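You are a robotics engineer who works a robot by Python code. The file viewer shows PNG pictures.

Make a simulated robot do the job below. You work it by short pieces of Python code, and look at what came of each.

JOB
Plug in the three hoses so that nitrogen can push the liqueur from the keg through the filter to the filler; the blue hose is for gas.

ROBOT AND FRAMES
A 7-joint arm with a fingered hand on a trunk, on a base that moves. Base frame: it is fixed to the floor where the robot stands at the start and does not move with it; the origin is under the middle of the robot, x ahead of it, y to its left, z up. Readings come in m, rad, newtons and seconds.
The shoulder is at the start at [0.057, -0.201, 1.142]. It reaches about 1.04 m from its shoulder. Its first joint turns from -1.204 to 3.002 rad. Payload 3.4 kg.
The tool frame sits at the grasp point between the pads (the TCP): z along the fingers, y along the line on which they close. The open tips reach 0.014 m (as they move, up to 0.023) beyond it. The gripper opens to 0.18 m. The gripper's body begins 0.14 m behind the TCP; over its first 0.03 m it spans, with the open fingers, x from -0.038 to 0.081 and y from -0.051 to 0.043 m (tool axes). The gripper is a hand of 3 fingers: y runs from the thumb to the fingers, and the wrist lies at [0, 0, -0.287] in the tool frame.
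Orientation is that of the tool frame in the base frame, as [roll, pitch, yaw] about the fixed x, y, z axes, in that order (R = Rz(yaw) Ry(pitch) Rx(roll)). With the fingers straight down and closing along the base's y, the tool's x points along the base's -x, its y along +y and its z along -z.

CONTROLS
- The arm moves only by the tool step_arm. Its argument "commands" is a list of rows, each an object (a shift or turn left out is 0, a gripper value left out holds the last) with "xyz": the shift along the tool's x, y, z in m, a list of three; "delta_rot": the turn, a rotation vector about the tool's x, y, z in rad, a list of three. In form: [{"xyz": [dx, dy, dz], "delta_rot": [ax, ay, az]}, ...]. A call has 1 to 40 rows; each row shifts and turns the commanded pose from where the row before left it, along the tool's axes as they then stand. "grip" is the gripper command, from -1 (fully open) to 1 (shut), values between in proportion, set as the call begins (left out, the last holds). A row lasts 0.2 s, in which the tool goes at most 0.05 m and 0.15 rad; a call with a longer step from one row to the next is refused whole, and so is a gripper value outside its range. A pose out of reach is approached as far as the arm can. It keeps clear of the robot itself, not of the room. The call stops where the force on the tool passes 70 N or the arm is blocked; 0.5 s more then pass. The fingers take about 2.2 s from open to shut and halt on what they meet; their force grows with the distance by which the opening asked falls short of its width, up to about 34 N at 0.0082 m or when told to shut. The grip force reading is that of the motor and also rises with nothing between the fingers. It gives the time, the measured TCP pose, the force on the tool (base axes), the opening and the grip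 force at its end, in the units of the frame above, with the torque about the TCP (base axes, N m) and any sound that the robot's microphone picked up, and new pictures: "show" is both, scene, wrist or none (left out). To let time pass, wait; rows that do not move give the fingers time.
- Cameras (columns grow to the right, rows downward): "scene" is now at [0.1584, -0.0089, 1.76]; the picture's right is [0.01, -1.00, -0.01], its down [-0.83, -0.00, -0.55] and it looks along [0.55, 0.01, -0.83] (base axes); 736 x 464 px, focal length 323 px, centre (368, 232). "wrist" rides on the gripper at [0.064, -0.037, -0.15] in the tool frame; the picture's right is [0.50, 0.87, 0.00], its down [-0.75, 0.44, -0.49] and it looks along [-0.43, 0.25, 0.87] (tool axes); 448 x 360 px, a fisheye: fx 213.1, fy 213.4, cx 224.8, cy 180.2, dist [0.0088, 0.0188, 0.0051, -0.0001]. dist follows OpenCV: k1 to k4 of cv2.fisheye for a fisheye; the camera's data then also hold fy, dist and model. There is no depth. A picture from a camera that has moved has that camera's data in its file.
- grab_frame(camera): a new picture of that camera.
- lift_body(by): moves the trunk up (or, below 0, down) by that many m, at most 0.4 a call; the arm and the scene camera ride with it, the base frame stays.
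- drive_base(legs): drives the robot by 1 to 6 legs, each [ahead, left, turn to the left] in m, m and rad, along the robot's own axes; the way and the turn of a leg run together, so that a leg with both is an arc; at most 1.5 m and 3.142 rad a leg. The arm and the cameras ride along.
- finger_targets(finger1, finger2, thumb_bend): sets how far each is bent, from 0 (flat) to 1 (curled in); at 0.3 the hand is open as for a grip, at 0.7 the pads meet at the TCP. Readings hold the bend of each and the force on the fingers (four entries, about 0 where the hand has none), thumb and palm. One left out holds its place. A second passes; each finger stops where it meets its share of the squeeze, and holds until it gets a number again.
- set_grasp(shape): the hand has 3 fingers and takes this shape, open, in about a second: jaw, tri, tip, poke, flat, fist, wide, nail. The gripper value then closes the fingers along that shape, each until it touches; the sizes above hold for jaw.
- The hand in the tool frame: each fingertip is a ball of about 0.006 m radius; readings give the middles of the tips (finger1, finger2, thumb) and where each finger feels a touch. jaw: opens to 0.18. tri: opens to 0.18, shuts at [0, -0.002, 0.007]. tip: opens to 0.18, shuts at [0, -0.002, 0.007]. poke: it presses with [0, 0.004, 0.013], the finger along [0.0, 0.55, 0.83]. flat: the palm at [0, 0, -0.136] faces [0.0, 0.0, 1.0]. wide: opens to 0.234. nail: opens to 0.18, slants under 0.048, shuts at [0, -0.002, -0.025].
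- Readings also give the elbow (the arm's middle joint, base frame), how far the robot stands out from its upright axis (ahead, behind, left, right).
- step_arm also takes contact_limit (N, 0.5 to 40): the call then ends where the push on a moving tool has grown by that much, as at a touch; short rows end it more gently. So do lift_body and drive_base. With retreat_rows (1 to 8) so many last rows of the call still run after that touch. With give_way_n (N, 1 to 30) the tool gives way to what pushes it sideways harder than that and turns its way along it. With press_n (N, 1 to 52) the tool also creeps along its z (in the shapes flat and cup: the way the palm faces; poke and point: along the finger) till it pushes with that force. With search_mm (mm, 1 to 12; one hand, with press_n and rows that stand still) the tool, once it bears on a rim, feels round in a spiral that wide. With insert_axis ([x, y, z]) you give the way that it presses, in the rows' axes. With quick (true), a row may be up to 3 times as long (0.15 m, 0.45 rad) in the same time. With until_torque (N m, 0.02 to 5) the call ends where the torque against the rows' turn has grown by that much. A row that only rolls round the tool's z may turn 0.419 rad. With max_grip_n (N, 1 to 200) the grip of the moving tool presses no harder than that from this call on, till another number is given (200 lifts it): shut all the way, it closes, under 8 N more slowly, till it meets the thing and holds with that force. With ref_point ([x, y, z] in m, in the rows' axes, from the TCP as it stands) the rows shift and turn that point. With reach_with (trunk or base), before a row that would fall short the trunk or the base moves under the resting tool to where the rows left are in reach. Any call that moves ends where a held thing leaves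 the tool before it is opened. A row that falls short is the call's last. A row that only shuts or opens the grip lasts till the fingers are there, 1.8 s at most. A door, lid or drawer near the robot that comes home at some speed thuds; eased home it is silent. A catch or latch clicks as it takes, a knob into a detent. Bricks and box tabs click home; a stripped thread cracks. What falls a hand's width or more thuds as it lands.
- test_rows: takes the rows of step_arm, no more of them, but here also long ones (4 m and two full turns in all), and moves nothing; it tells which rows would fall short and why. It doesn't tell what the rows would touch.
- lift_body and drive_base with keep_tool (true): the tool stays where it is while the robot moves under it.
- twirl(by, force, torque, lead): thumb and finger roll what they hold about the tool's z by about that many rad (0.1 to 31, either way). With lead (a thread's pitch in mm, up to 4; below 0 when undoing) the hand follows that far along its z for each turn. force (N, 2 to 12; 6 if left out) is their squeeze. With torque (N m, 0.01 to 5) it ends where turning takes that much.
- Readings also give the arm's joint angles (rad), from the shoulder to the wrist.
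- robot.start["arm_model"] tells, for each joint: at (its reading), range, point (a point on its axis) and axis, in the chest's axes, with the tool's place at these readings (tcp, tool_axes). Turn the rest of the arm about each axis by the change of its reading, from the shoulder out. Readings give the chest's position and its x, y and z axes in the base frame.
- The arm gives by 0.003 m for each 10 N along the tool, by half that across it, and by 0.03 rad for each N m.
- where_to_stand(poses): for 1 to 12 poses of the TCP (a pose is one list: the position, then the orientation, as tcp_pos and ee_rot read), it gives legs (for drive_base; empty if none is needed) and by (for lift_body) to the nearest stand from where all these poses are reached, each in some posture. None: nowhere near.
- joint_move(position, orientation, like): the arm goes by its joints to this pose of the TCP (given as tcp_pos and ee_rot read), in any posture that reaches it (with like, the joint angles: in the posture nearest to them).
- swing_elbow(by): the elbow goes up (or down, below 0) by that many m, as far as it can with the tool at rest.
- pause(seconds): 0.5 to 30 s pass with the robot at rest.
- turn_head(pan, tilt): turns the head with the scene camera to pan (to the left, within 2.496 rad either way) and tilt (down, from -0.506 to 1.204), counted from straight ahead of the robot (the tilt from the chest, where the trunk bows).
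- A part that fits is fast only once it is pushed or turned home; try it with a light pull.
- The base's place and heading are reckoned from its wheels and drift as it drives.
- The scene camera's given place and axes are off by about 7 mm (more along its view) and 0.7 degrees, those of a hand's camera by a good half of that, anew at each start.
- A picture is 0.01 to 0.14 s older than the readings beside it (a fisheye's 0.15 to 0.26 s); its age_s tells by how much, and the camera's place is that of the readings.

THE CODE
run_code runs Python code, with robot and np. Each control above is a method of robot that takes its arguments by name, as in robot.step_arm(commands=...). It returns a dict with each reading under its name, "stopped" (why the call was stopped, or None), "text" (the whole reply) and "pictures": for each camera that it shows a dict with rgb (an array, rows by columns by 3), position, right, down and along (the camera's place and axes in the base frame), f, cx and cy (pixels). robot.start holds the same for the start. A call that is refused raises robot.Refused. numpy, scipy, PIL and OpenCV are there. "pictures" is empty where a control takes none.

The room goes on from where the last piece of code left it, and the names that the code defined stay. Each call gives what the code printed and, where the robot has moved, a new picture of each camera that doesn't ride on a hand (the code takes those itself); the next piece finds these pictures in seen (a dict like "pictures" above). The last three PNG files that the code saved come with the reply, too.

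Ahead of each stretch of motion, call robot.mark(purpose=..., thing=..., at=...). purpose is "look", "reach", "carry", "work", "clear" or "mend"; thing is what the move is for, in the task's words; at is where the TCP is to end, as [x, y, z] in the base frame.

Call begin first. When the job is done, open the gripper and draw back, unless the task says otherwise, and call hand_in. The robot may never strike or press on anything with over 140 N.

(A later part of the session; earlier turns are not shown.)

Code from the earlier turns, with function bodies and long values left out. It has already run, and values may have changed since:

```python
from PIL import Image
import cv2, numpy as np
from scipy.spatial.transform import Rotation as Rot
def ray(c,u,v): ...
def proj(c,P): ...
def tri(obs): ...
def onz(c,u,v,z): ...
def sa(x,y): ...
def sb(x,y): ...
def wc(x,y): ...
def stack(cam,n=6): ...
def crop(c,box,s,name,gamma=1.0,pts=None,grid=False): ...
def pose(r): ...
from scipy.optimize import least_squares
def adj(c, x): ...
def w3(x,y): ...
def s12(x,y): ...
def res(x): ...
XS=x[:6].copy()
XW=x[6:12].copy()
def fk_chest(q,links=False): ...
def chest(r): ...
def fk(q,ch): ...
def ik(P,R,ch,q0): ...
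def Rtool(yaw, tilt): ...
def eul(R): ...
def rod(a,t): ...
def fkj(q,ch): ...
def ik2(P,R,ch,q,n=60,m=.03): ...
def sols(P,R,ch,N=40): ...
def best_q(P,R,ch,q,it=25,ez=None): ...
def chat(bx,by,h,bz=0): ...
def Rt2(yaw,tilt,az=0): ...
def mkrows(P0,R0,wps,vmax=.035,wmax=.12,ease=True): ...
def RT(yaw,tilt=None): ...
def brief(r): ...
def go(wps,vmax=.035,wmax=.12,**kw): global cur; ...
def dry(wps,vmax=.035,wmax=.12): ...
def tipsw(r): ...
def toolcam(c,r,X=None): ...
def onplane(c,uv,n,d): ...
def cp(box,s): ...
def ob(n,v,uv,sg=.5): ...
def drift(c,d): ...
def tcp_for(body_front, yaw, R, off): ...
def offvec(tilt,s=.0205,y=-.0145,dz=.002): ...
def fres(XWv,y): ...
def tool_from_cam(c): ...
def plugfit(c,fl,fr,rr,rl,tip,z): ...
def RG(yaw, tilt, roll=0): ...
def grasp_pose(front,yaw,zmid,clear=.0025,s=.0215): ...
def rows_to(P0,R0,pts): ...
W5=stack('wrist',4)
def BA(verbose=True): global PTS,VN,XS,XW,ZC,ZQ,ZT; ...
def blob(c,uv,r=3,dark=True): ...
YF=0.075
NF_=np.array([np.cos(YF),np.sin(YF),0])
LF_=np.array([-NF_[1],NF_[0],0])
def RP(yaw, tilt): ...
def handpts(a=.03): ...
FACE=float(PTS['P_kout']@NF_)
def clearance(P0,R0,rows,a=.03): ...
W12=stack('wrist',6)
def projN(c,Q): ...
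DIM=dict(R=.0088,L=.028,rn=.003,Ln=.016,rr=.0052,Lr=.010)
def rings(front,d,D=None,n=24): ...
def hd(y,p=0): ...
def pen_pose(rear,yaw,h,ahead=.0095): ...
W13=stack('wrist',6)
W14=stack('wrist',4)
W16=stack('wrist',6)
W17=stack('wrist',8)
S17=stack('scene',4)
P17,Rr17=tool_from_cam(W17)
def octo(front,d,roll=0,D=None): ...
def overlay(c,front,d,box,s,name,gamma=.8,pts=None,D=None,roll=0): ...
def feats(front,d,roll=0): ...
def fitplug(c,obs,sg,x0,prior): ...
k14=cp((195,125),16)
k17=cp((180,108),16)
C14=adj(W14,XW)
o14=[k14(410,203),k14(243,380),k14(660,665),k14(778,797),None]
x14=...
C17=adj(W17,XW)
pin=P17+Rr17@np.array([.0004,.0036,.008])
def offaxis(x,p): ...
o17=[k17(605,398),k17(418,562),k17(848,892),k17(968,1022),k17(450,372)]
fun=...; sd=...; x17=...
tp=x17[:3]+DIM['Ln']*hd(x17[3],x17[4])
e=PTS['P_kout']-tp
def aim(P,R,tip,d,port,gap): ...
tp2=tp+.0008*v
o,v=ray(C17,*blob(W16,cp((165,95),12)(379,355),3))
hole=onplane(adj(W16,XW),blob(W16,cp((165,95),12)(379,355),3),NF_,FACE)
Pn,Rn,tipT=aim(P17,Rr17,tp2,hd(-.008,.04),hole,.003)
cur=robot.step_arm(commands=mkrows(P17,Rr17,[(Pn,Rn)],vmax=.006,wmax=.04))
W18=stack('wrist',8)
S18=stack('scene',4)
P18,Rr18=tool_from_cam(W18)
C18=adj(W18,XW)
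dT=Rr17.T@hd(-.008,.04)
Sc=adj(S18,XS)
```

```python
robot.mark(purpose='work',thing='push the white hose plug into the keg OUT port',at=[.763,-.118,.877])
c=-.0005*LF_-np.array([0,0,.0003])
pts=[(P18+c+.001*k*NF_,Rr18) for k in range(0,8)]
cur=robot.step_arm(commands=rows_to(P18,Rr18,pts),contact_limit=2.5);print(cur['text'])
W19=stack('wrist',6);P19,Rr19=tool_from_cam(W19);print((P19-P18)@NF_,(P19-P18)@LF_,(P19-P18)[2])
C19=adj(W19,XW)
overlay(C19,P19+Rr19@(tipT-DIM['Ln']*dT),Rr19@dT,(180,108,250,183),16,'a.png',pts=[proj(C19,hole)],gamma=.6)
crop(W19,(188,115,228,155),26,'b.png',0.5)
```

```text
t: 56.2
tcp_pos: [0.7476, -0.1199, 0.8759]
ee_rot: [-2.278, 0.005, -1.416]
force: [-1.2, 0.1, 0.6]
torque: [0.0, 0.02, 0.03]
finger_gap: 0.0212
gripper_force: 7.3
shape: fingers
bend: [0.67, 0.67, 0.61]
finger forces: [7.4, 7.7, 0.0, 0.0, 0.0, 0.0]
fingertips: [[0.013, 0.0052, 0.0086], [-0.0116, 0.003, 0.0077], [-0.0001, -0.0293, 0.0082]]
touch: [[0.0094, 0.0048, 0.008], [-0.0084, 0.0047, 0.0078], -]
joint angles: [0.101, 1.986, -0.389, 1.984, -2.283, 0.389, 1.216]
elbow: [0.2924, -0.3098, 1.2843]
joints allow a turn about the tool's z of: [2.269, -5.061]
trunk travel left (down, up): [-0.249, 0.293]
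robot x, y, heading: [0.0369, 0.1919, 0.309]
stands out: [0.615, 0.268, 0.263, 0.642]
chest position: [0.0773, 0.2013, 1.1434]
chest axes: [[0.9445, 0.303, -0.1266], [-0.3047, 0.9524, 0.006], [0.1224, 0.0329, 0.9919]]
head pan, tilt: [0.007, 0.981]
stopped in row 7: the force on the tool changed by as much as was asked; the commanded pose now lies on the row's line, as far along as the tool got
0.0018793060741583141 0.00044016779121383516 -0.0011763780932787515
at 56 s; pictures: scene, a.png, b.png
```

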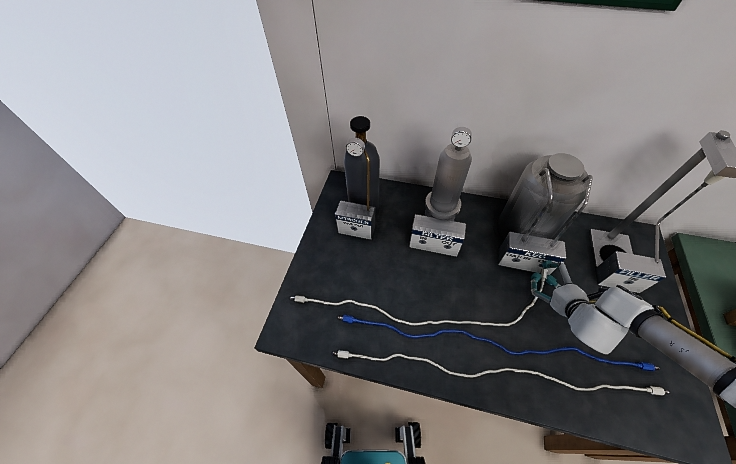

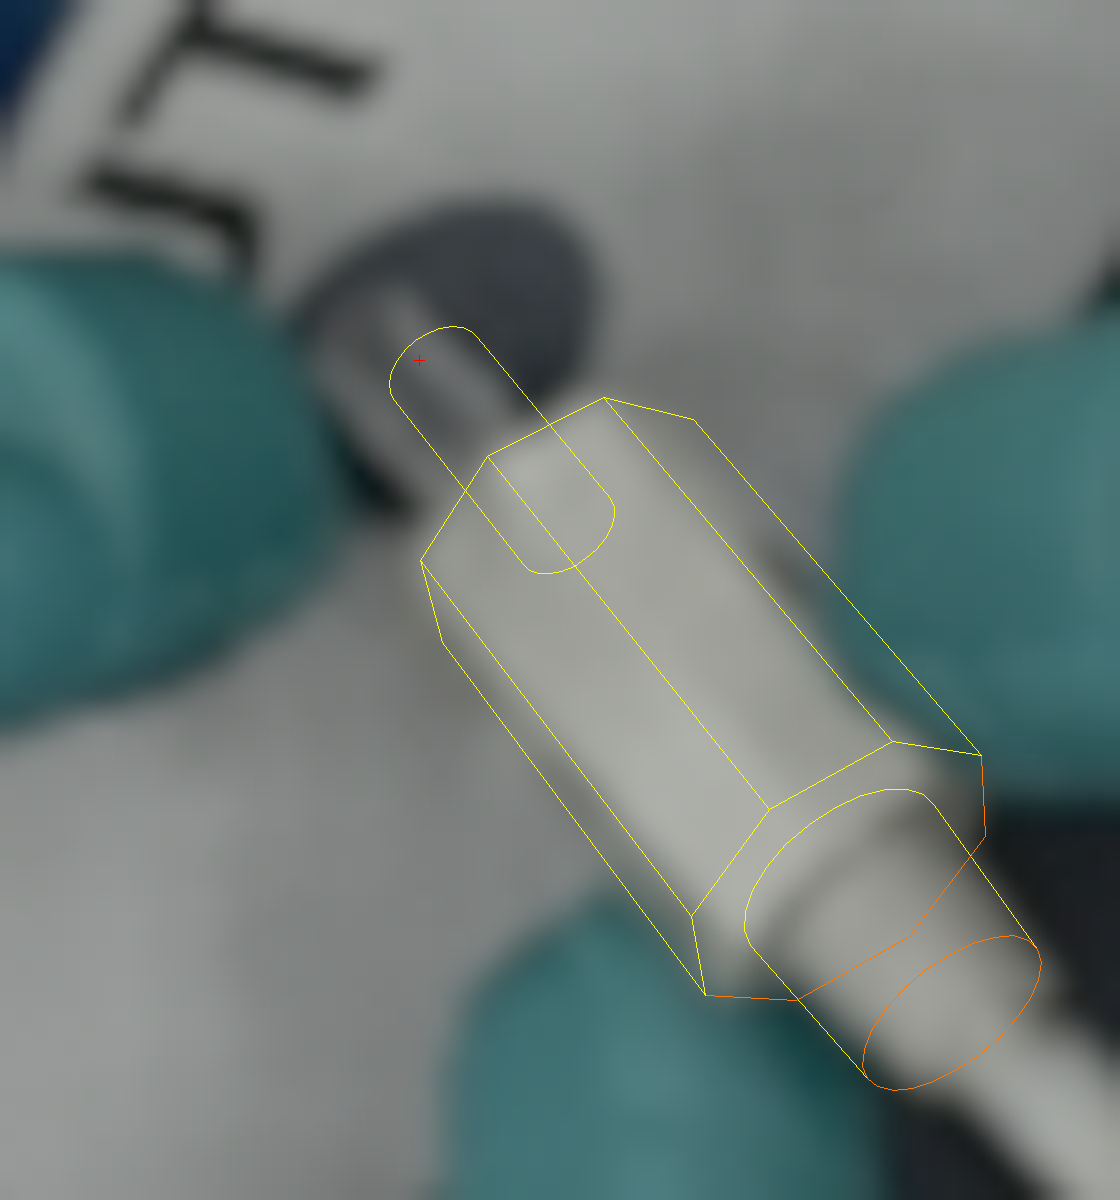

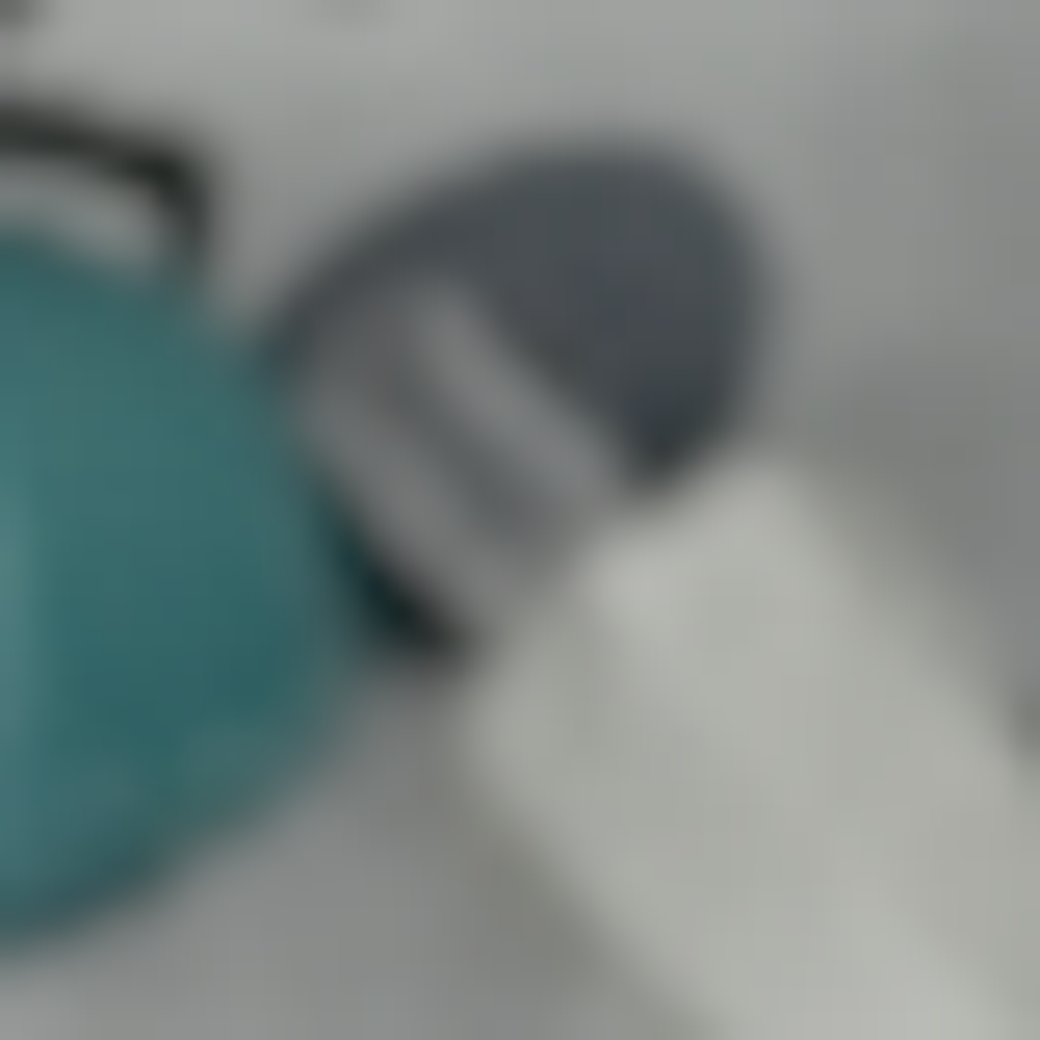

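```python
k26=cp((188,115),26)
tipw=onplane(C19,k26(378,350),NF_,FACE);hw=onplane(C19,k26(485,430),NF_,FACE);e=tipw-hw;print('tip-hole: left',e@LF_,'up',e[2],hw,hole)
pin=P19+Rr19@np.array([.0006,.0045,.008])
o19=[k17(598,398),k17(415,562),k17(880,930),k17(990,1040),k26(378,350)]
x19,sd,fun=fitplug(C19,o19,[.5,.5,.7,.6,.5],x17+[.017,.002,0,0,0,0],lambda x:np.r_[offaxis(x,pin)/.001,x[4]/.3,(x[3]-YF)/.2,x[5]/.1]);print(x19,sd,fun.round(1),pin)
tp=x19[:3]+DIM['Ln']*hd(x19[3],x19[4]);e=tp-hw;print(e@NF_,e@LF_,e[2],'pin-hole',(pin-hw)@NF_,(pin-hw)@LF_,(pin-hw)[2])
overlay(C19,x19[:3],hd(x19[3],x19[4]),(180,108,250,183),16,'a.png',roll=x19[5],gamma=.6)
crop(W18,(180,108,250,183),16,'b.png',.6);crop(W16,(180,108,250,183),16,'c.png',.8)
```

```text
tip-hole: left -0.00212382912020364 up 0.006494859867398173 [ 0.7897 -0.1159  0.8687] [ 0.7898 -0.1168  0.8699]
[ 0.7729 -0.1192  0.8732 -0.0188  0.268  -0.093 ] [0.0006 0.0005 0.0007 0.018  0.0282 0.0514] [ 0.2  0.1 -0.9  0.4 -0.7 -2.2  0.9  1.3  0.5 -0.1 -0.  -0.2  0.   0.9
 -0.5 -0.9] [ 0.7519 -0.1191  0.8675]
-0.0023903144038740923 -0.0034268398987961244 0.008533435270144274 pin-hole -0.0379546733722952 -0.0003211118112158671 -0.0012187940391958918
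at 56 s; pictures: a.png, b.png, c.png
```

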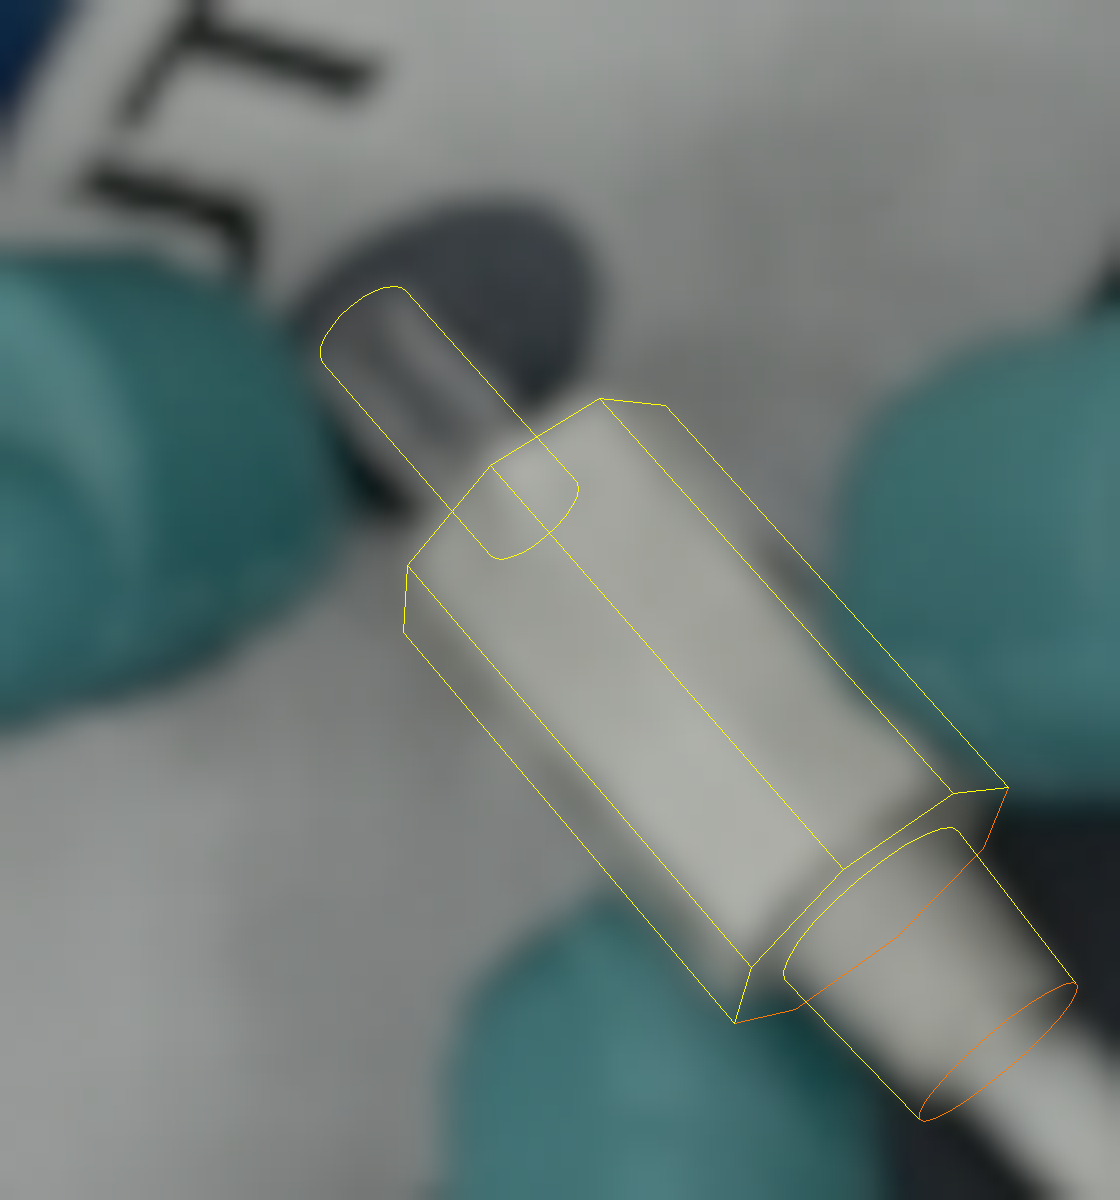

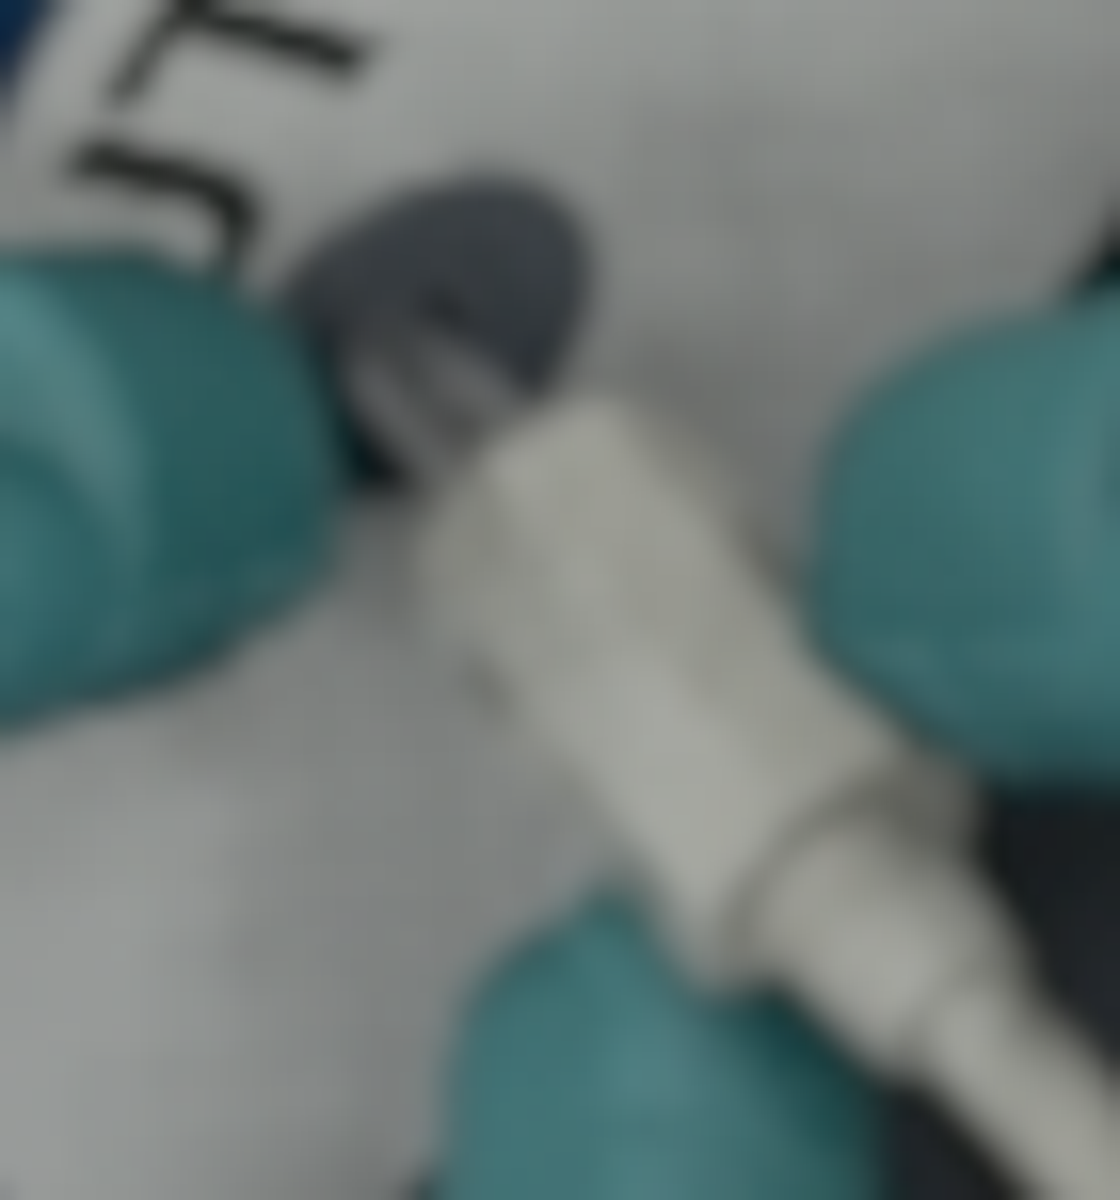

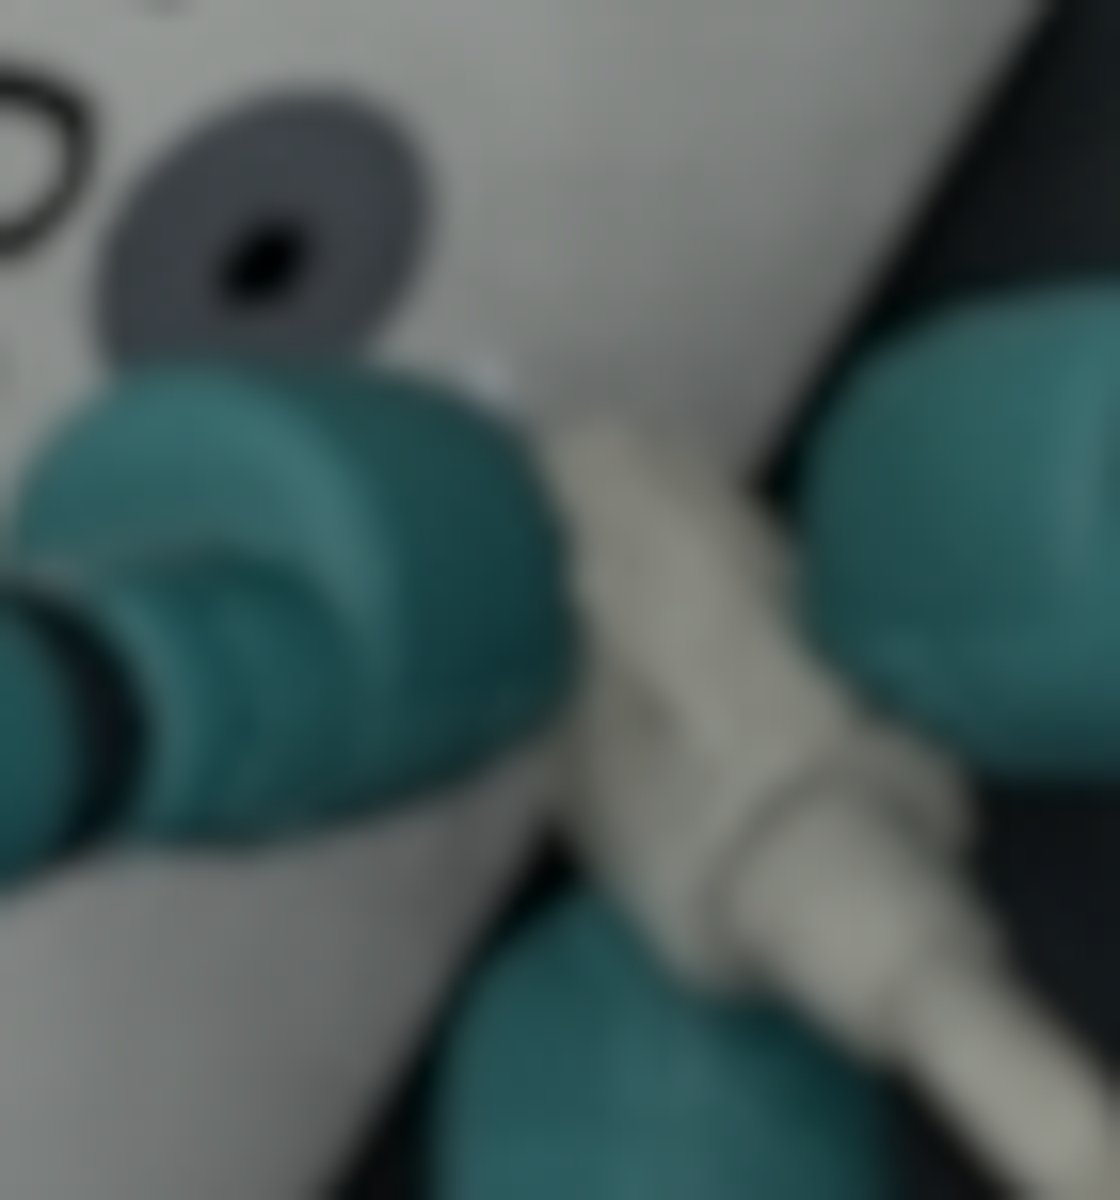

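```python
def about(P,R,pt,rv,shift=(0,0,0)):
    dR=Rot.from_rotvec(rv).as_matrix();return pt+dR@(P-pt)+np.array(shift),dR@R
Pn,Rn=about(P19,Rr19,pin,[0,0,.065],[0,0,.001])
cur=robot.step_arm(commands=mkrows(P19,Rr19,[(Pn,Rn)],vmax=.004,wmax=.035))
W20=stack('wrist',4);print(cur['force'])
crop(W20,(180,108,250,183),16,'b.png',.6)
cur=robot.finger_targets(thumb_bend=.672);print(cur['text'])
W21=stack('wrist',8);P21,Rr21=tool_from_cam(W21);C21=adj(W21,XW);print(P21-P19)
crop(W21,(180,108,250,183),16,'a.png',.6,pts=[proj(C21,hw)])
```

```text
[-1.1, -0.9, -0.2]
t: 58.1
tcp_pos: [0.7498, -0.1196, 0.8781]
ee_rot: [-2.281, 0.005, -1.353]
force: [-0.1, -0.1, -0.7]
mean force: [-0.84, 0.12, -0.58]
torque: [0.0, -0.02, -0.03]
finger_gap: 0.0081
gripper_force: 9.1
shape: fingers
bend: [0.66, 0.67, 0.69]
finger forces: [7.6, 7.0, 0.0, 0.0, 3.8, 0.1]
fingertips: [[0.0122, 0.0075, 0.0087], [-0.0117, 0.0043, 0.0085], [-0.0002, -0.011, 0.0085]]
touch: [[0.0092, 0.0072, 0.009], [-0.0081, 0.0049, 0.0083], [0.0002, -0.0082, 0.012]]
joint angles: [0.059, 2.047, -0.41, 1.95, -2.238, 0.255, 1.171]
elbow: [0.2985, -0.297, 1.3027]
trunk travel left (down, up): [-0.249, 0.293]
robot x, y, heading: [0.0369, 0.1919, 0.309]
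stands out: [0.604, 0.268, 0.263, 0.631]
chest position: [0.0775, 0.2013, 1.1434]
chest axes: [[0.9445, 0.303, -0.1268], [-0.3048, 0.9524, 0.0061], [0.1226, 0.0329, 0.9919]]
head pan, tilt: [0.007, 0.981]
[ 0.0023 -0.0007  0.0023]
at 58 s; pictures: scene, b.png, a.png
```

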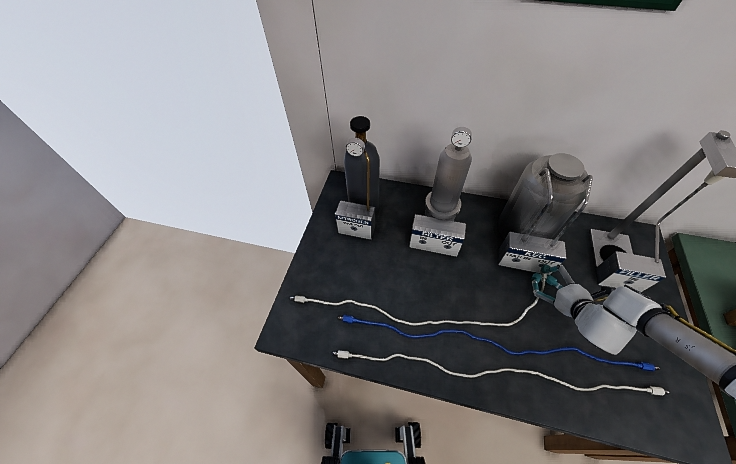

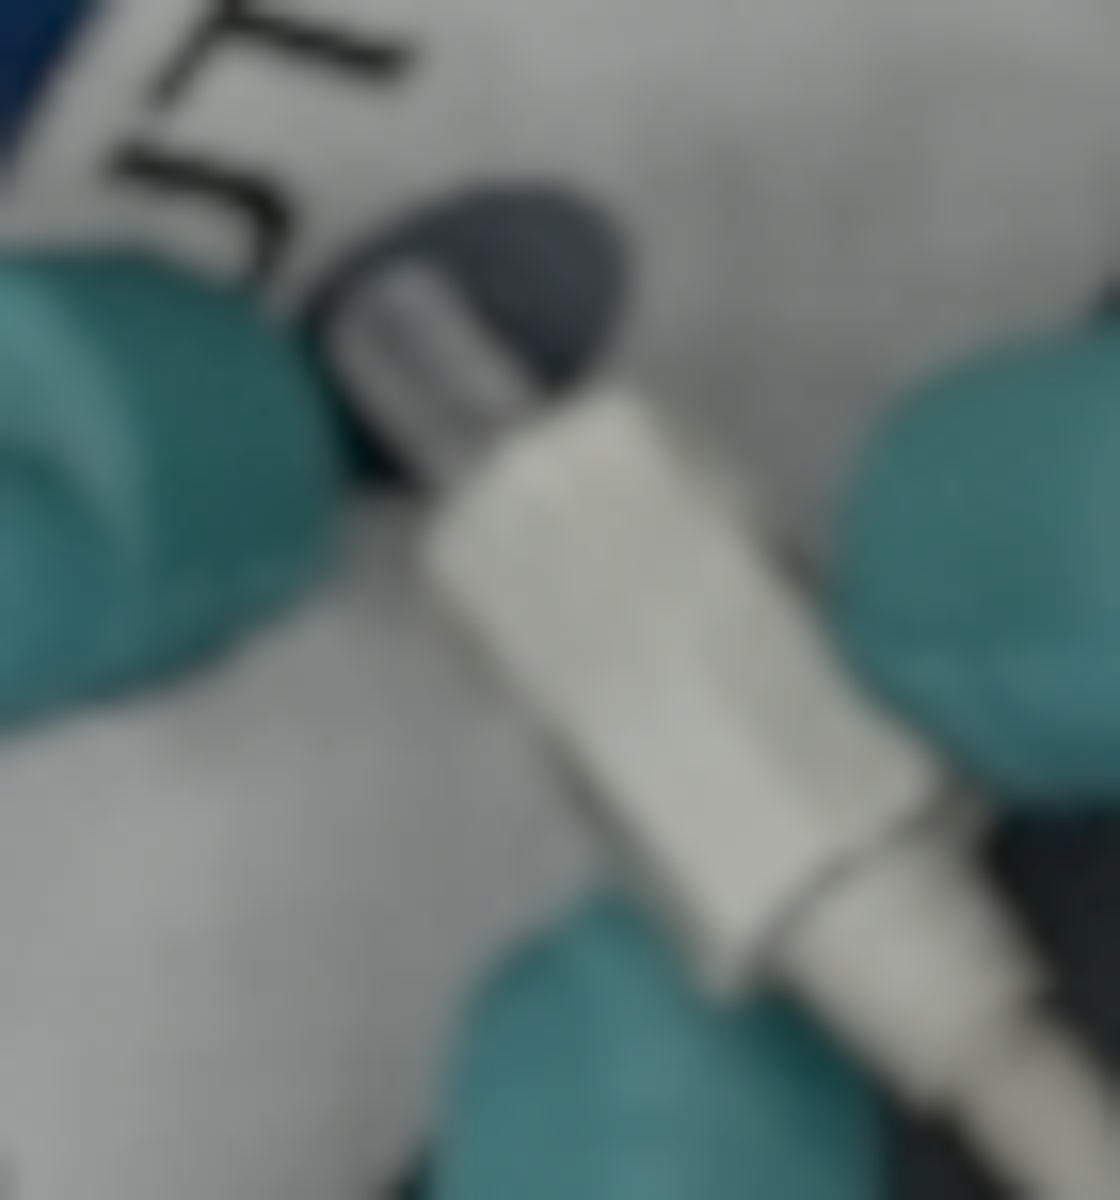

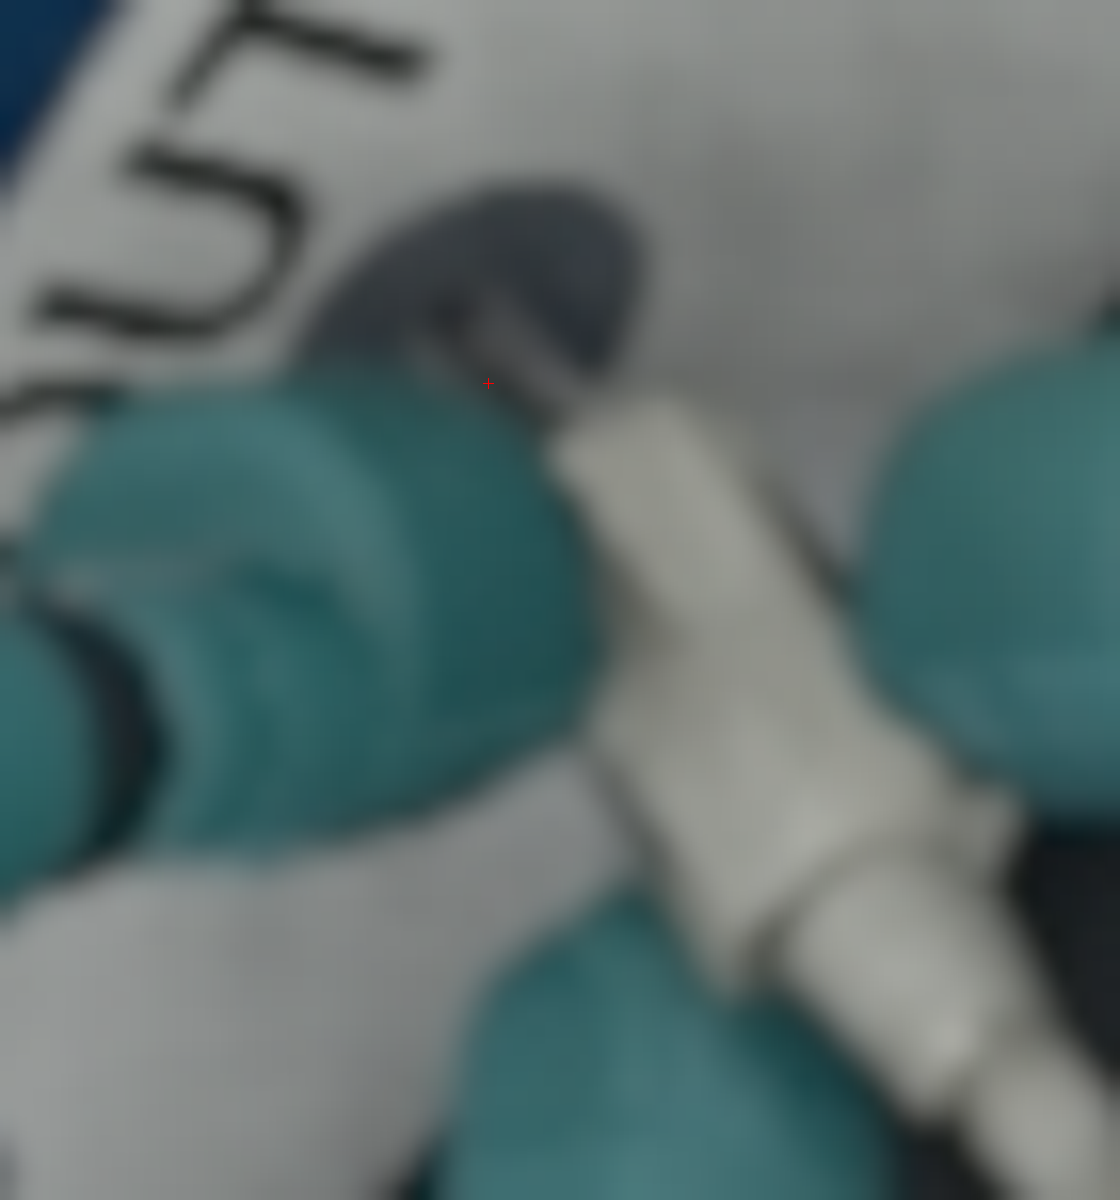

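```python
from scipy.ndimage import map_coordinates
UP=np.array([0,0,1.])
def facepic(c,ctr,half=.016,n=800,gamma=.55,name=None,marks=()):
    g=np.linspace(-half,half,n);X,Y=np.meshgrid(g,g)
    Q=ctr+X.reshape(-1,1)*(-LF_)+Y.reshape(-1,1)*(-UP);uv=projN(c,Q)
    im=np.stack([map_coordinates(c['rgb'][...,k],[uv[:,1],uv[:,0]],order=3).reshape(n,n) for k in range(3)],-1)
    a=np.clip(255*(np.clip(im,0,255)/255)**gamma,0,255).astype(np.uint8).copy()
    s=n/(2*half)
    for r_ in(.003,RD):cv2.circle(a,(n//2,n//2),int(r_*s),(255,0,0),1)
    for m in marks:cv2.circle(a,(int(n/2-(m-ctr)@LF_*s),int(n/2-(m-ctr)[2]*s)),int(.003*s),(255,255,0),1)
    if name:Image.fromarray(a).save(name)
    return a
def discfit(c,ctr,rad=None,verbose=True):
    g=c['rgb'].mean(2);sat=c['rgb'].max(2)-c['rgb'].min(2);ctr=ctr.copy();r0=rad or .0115
    for it in range(3):
        E=[]
        for t in np.linspace(0,2*np.pi,72,endpoint=False):
            u=np.cos(t)*LF_+np.sin(t)*UP;rr=np.linspace(r0-.0035,r0+.0035,57);uv=projN(c,ctr+np.outer(rr,u))
            v=map_coordinates(g,[uv[:,1],uv[:,0]],order=1);s_=map_coordinates(sat,[uv[:,1],uv[:,0]],order=1)
            a,b=v[:8].mean(),v[-8:].mean()
            if s_.max()>16 or b<a*1.9 or b-a<15 or v[-12:].std()>.1*(b-a) or v[:10].std()>.08*(b-a):continue
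            k=np.argmax(v>.5*(a+b));E.append((np.cos(t)*rr[k],np.sin(t)*rr[k]))
        E=np.array(E)
        s=least_squares(lambda x:np.r_[np.hypot(E[:,0]-x[0],E[:,1]-x[1])-x[2],(x[2]-r0)*(30 if rad else 0)]*1000,[0,0,r0],loss='soft_l1',f_scale=.2,x_scale=.001)
        ctr=ctr+s.x[0]*LF_+s.x[1]*UP;r0=rad or s.x[2]
    if verbose:print('disc',ctr,'r',round(s.x[2],5),'n',len(E),'rms mm',np.sqrt(np.mean(s.fun**2)).round(2))
    return ctr,s.x[2]
RD=.0115
C16=adj(W16,XW);h16,RD=discfit(C16,hole);print(hole)
discfit(C16,PTS['P_kin']);discfit(adj(W12,XW),PTS['P_kin'])
h21,_=discfit(C21,hw,RD);h19,_=discfit(C19,hw,RD);h18,_=discfit(C18,hw,RD)
Image.fromarray(np.hstack([facepic(C18,h18,n=520),facepic(C19,h19,n=520),facepic(C21,h21,n=520)])).save('a.png')
Image.fromarray(np.hstack([facepic(C16,h16,n=520),facepic(adj(W20,XW),discfit(adj(W20,XW),hw,RD)[0],n=520)])).save('b.png')
```

```text
disc [ 0.7898 -0.1172  0.8701] r 0.01178 n 44 rms mm 0.08
[ 0.7898 -0.1168  0.8699]
disc [ 0.7847 -0.0371  0.8698] r 0.01171 n 66 rms mm 0.11
disc [ 0.7848 -0.0392  0.8714] r 0.01162 n 66 rms mm 0.1
disc [ 0.7899 -0.1179  0.872 ] r 0.01178 n 40 rms mm 0.26
disc [ 0.7898 -0.1166  0.8694] r 0.01178 n 40 rms mm 0.28
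disc [ 0.7898 -0.1173  0.8701] r 0.01178 n 43 rms mm 0.25
disc [ 0.7898 -0.1165  0.8725] r 0.01178 n 42 rms mm 0.19
at 58 s; pictures: a.png, b.png
```

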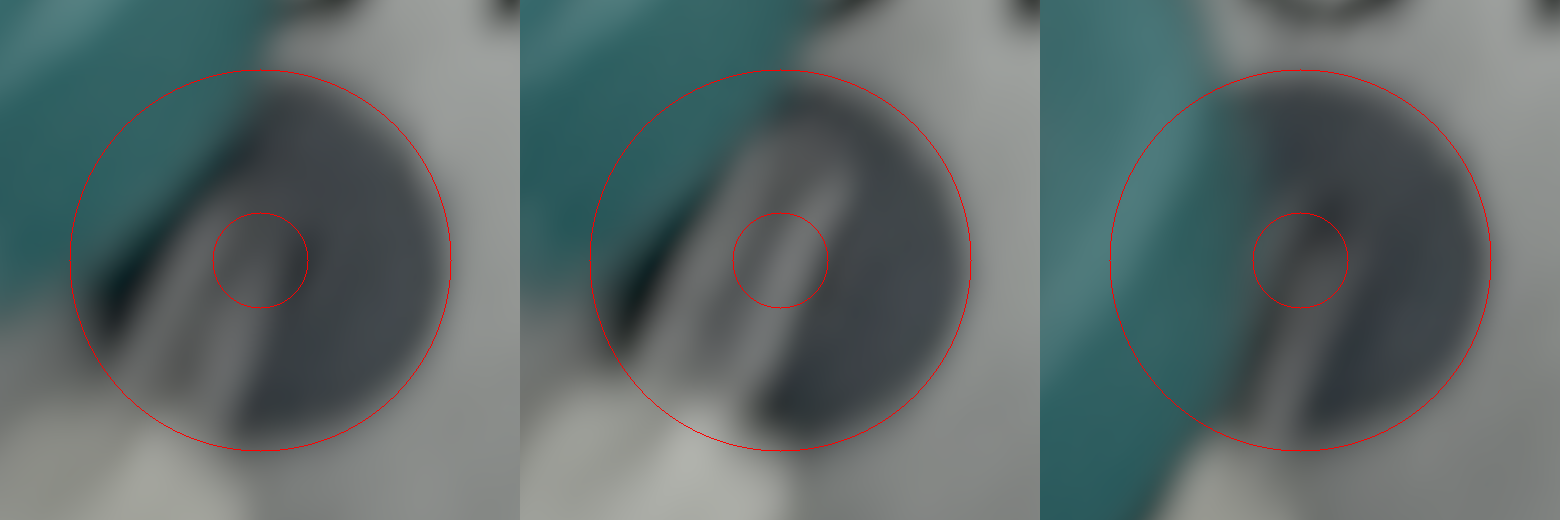

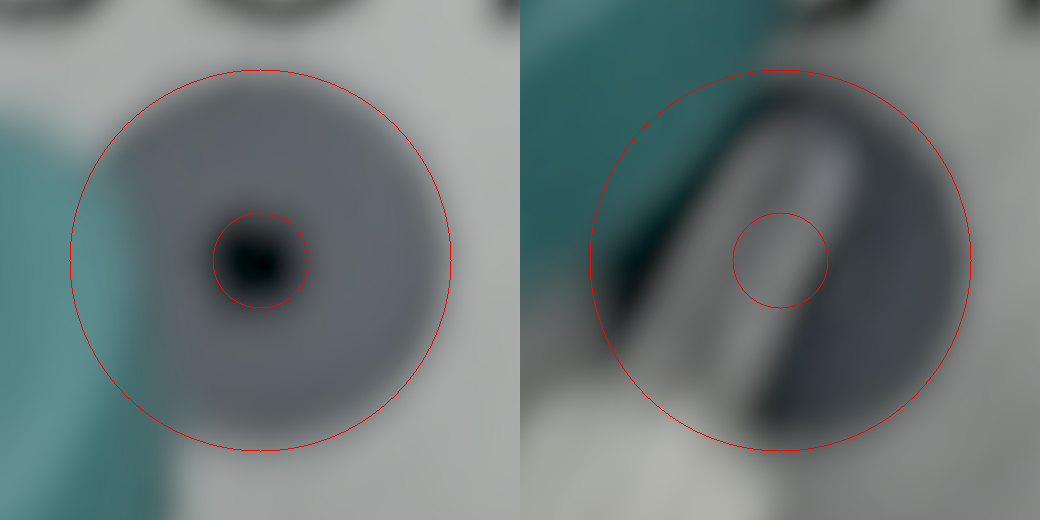

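```python
def nudge(d,n=2,**kw):
    global cur
    R=pose(cur)[1];d=np.array(d,float)
    cur=robot.step_arm(commands=[{'xyz':[float(a) for a in R.T@d/n]}]*n,**kw);return cur
def look_port(port,n=6,name='a.png',gam=.55):
    W=stack('wrist',n);C=adj(W,XW);h,_=discfit(C,port,RD);P,R=tool_from_cam(W)
    a=facepic(C,h,n=800,gamma=gam);b=crop(W,(180,108,255,183),800/75,None,.7)
    Image.fromarray(np.hstack([a,b[:800]])).save(name);return W,C,h,P,R
nudge(-.0018*NF_+.0005*LF_-.001*UP);print(cur['force'],cur['finger forces'],cur['fingertips'])
W22,C22,h22,P22,Rr22=look_port(h21);print((P22-P21)@NF_,(P22-P21)@LF_,(P22-P21)[2])
```

```text
[-0.4, 1.0, -0.9] [7.6, 6.9, 0.0, 0.0, 3.7, 0.1] [[0.0122, 0.0075, 0.0087], [-0.0117, 0.0043, 0.0085], [-0.0002, -0.011, 0.0085]]
disc [ 0.7898 -0.1174  0.8697] r 0.01178 n 38 rms mm 0.12
-0.002659983940694481 0.00012154171795779475 -0.002421767938663111
at 59 s; pictures: scene, a.png
```

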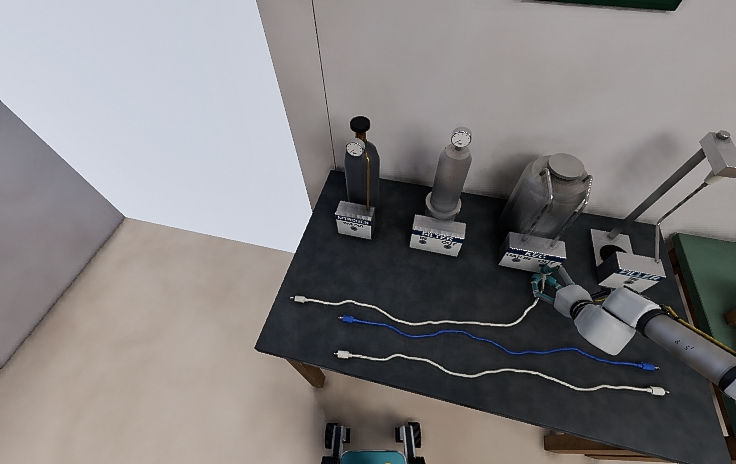

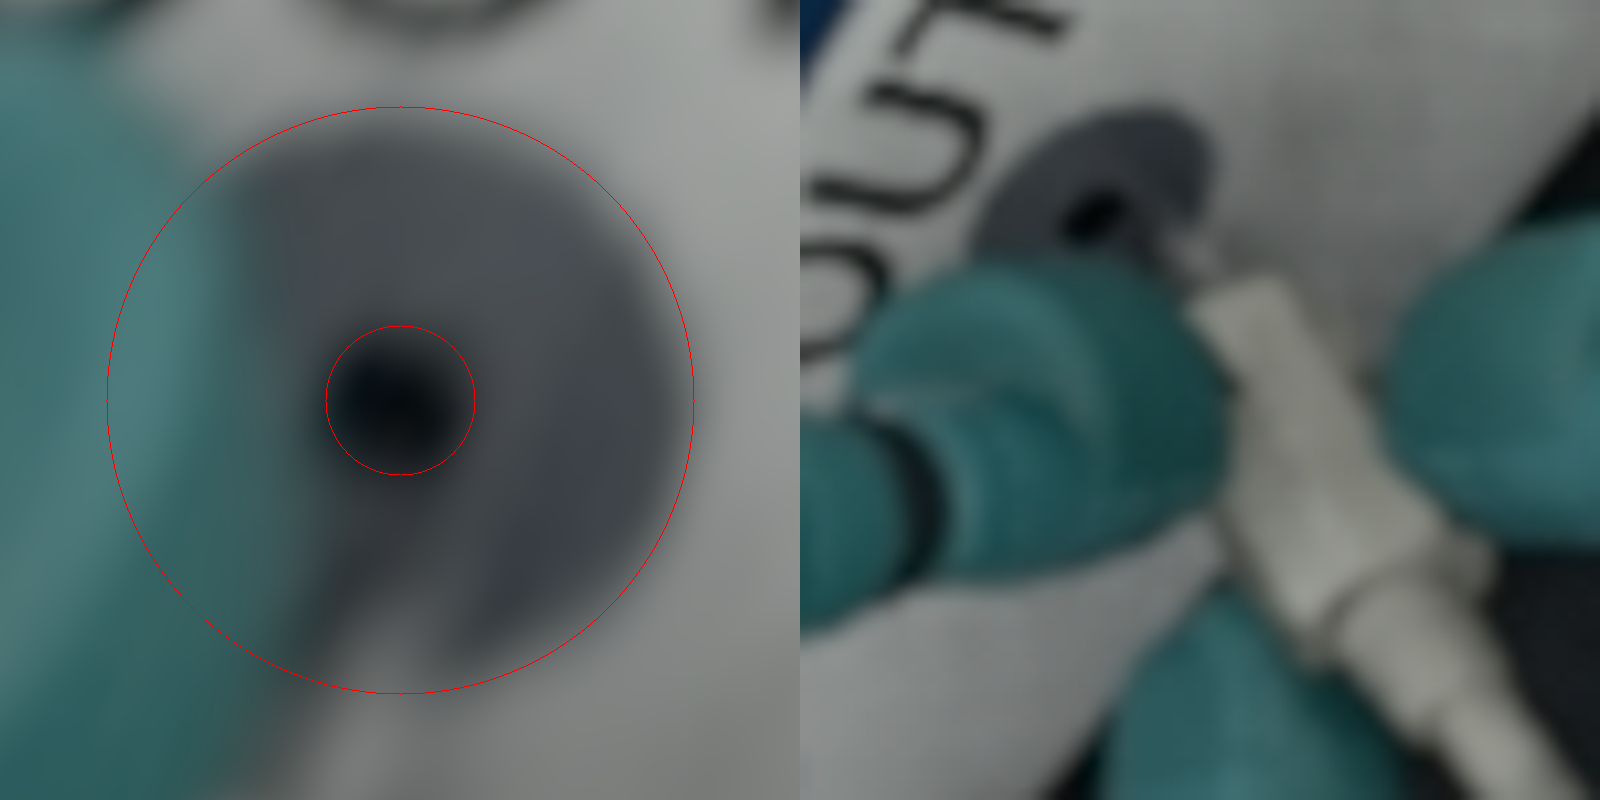

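```python
crop(W22,(185,112,255,187),16,'b.png',.6)
def onface(px,py,h,n=800,half=.016):s=n/(2*half);return h-(px-n/2)/s*LF_-(py-n/2)/s*UP
kk=cp((180,108),800/75)
pin=P22+Rr22@np.array([.0005,.006,.0086])
o22=[kk(472,270),None,kk(607,635),kk(682,733),proj(C22,onface(422,545,h22))]
x22,sd,fun=fitplug(C22,o22,[.5,.5,.7,.6,.5],np.r_[pin+.022*NF_,YF,0,0],lambda x:np.r_[offaxis(x,pin)/.001,x[4]/.3,(x[3]-YF)/.2,x[5]/.1]);print(x22,sd,fun.round(1))
tp=x22[:3]+DIM['Ln']*hd(x22[3],x22[4]);e=tp-h22;print('tip-hole',e@NF_,e@LF_,e[2],'pin-hole',(pin-h22)@NF_,(pin-h22)@LF_,(pin-h22)[2])
overlay(C22,x22[:3],hd(x22[3],x22[4]),(185,112,255,187),16,'a.png',roll=x22[5],gamma=.6)
S22=stack('scene',4);Sc=adj(S22,XS);overlay(Sc,x22[:3],hd(x22[3],x22[4]),(525,255,565,295),24,'c.png',pts=[proj(Sc,h22)])
```

```text
[ 0.7706 -0.1209  0.8674 -0.0183  0.0887 -0.0232] [0.0006 0.0005 0.0008 0.0167 0.0239 0.057 ] [ 0.1  1.   0.4 -1.  -0.6  0.2 -0.1 -0.2  0.   0.9  0.2  0.3 -0.5 -0.2]
tip-hole -0.004347697594821649 -0.0034810663410147196 -0.000958941447945727 pin-hole -0.0388979716478446 0.0006271448074979917 -0.0038717456958562435
at 59 s; pictures: b.png, a.png, c.png
```

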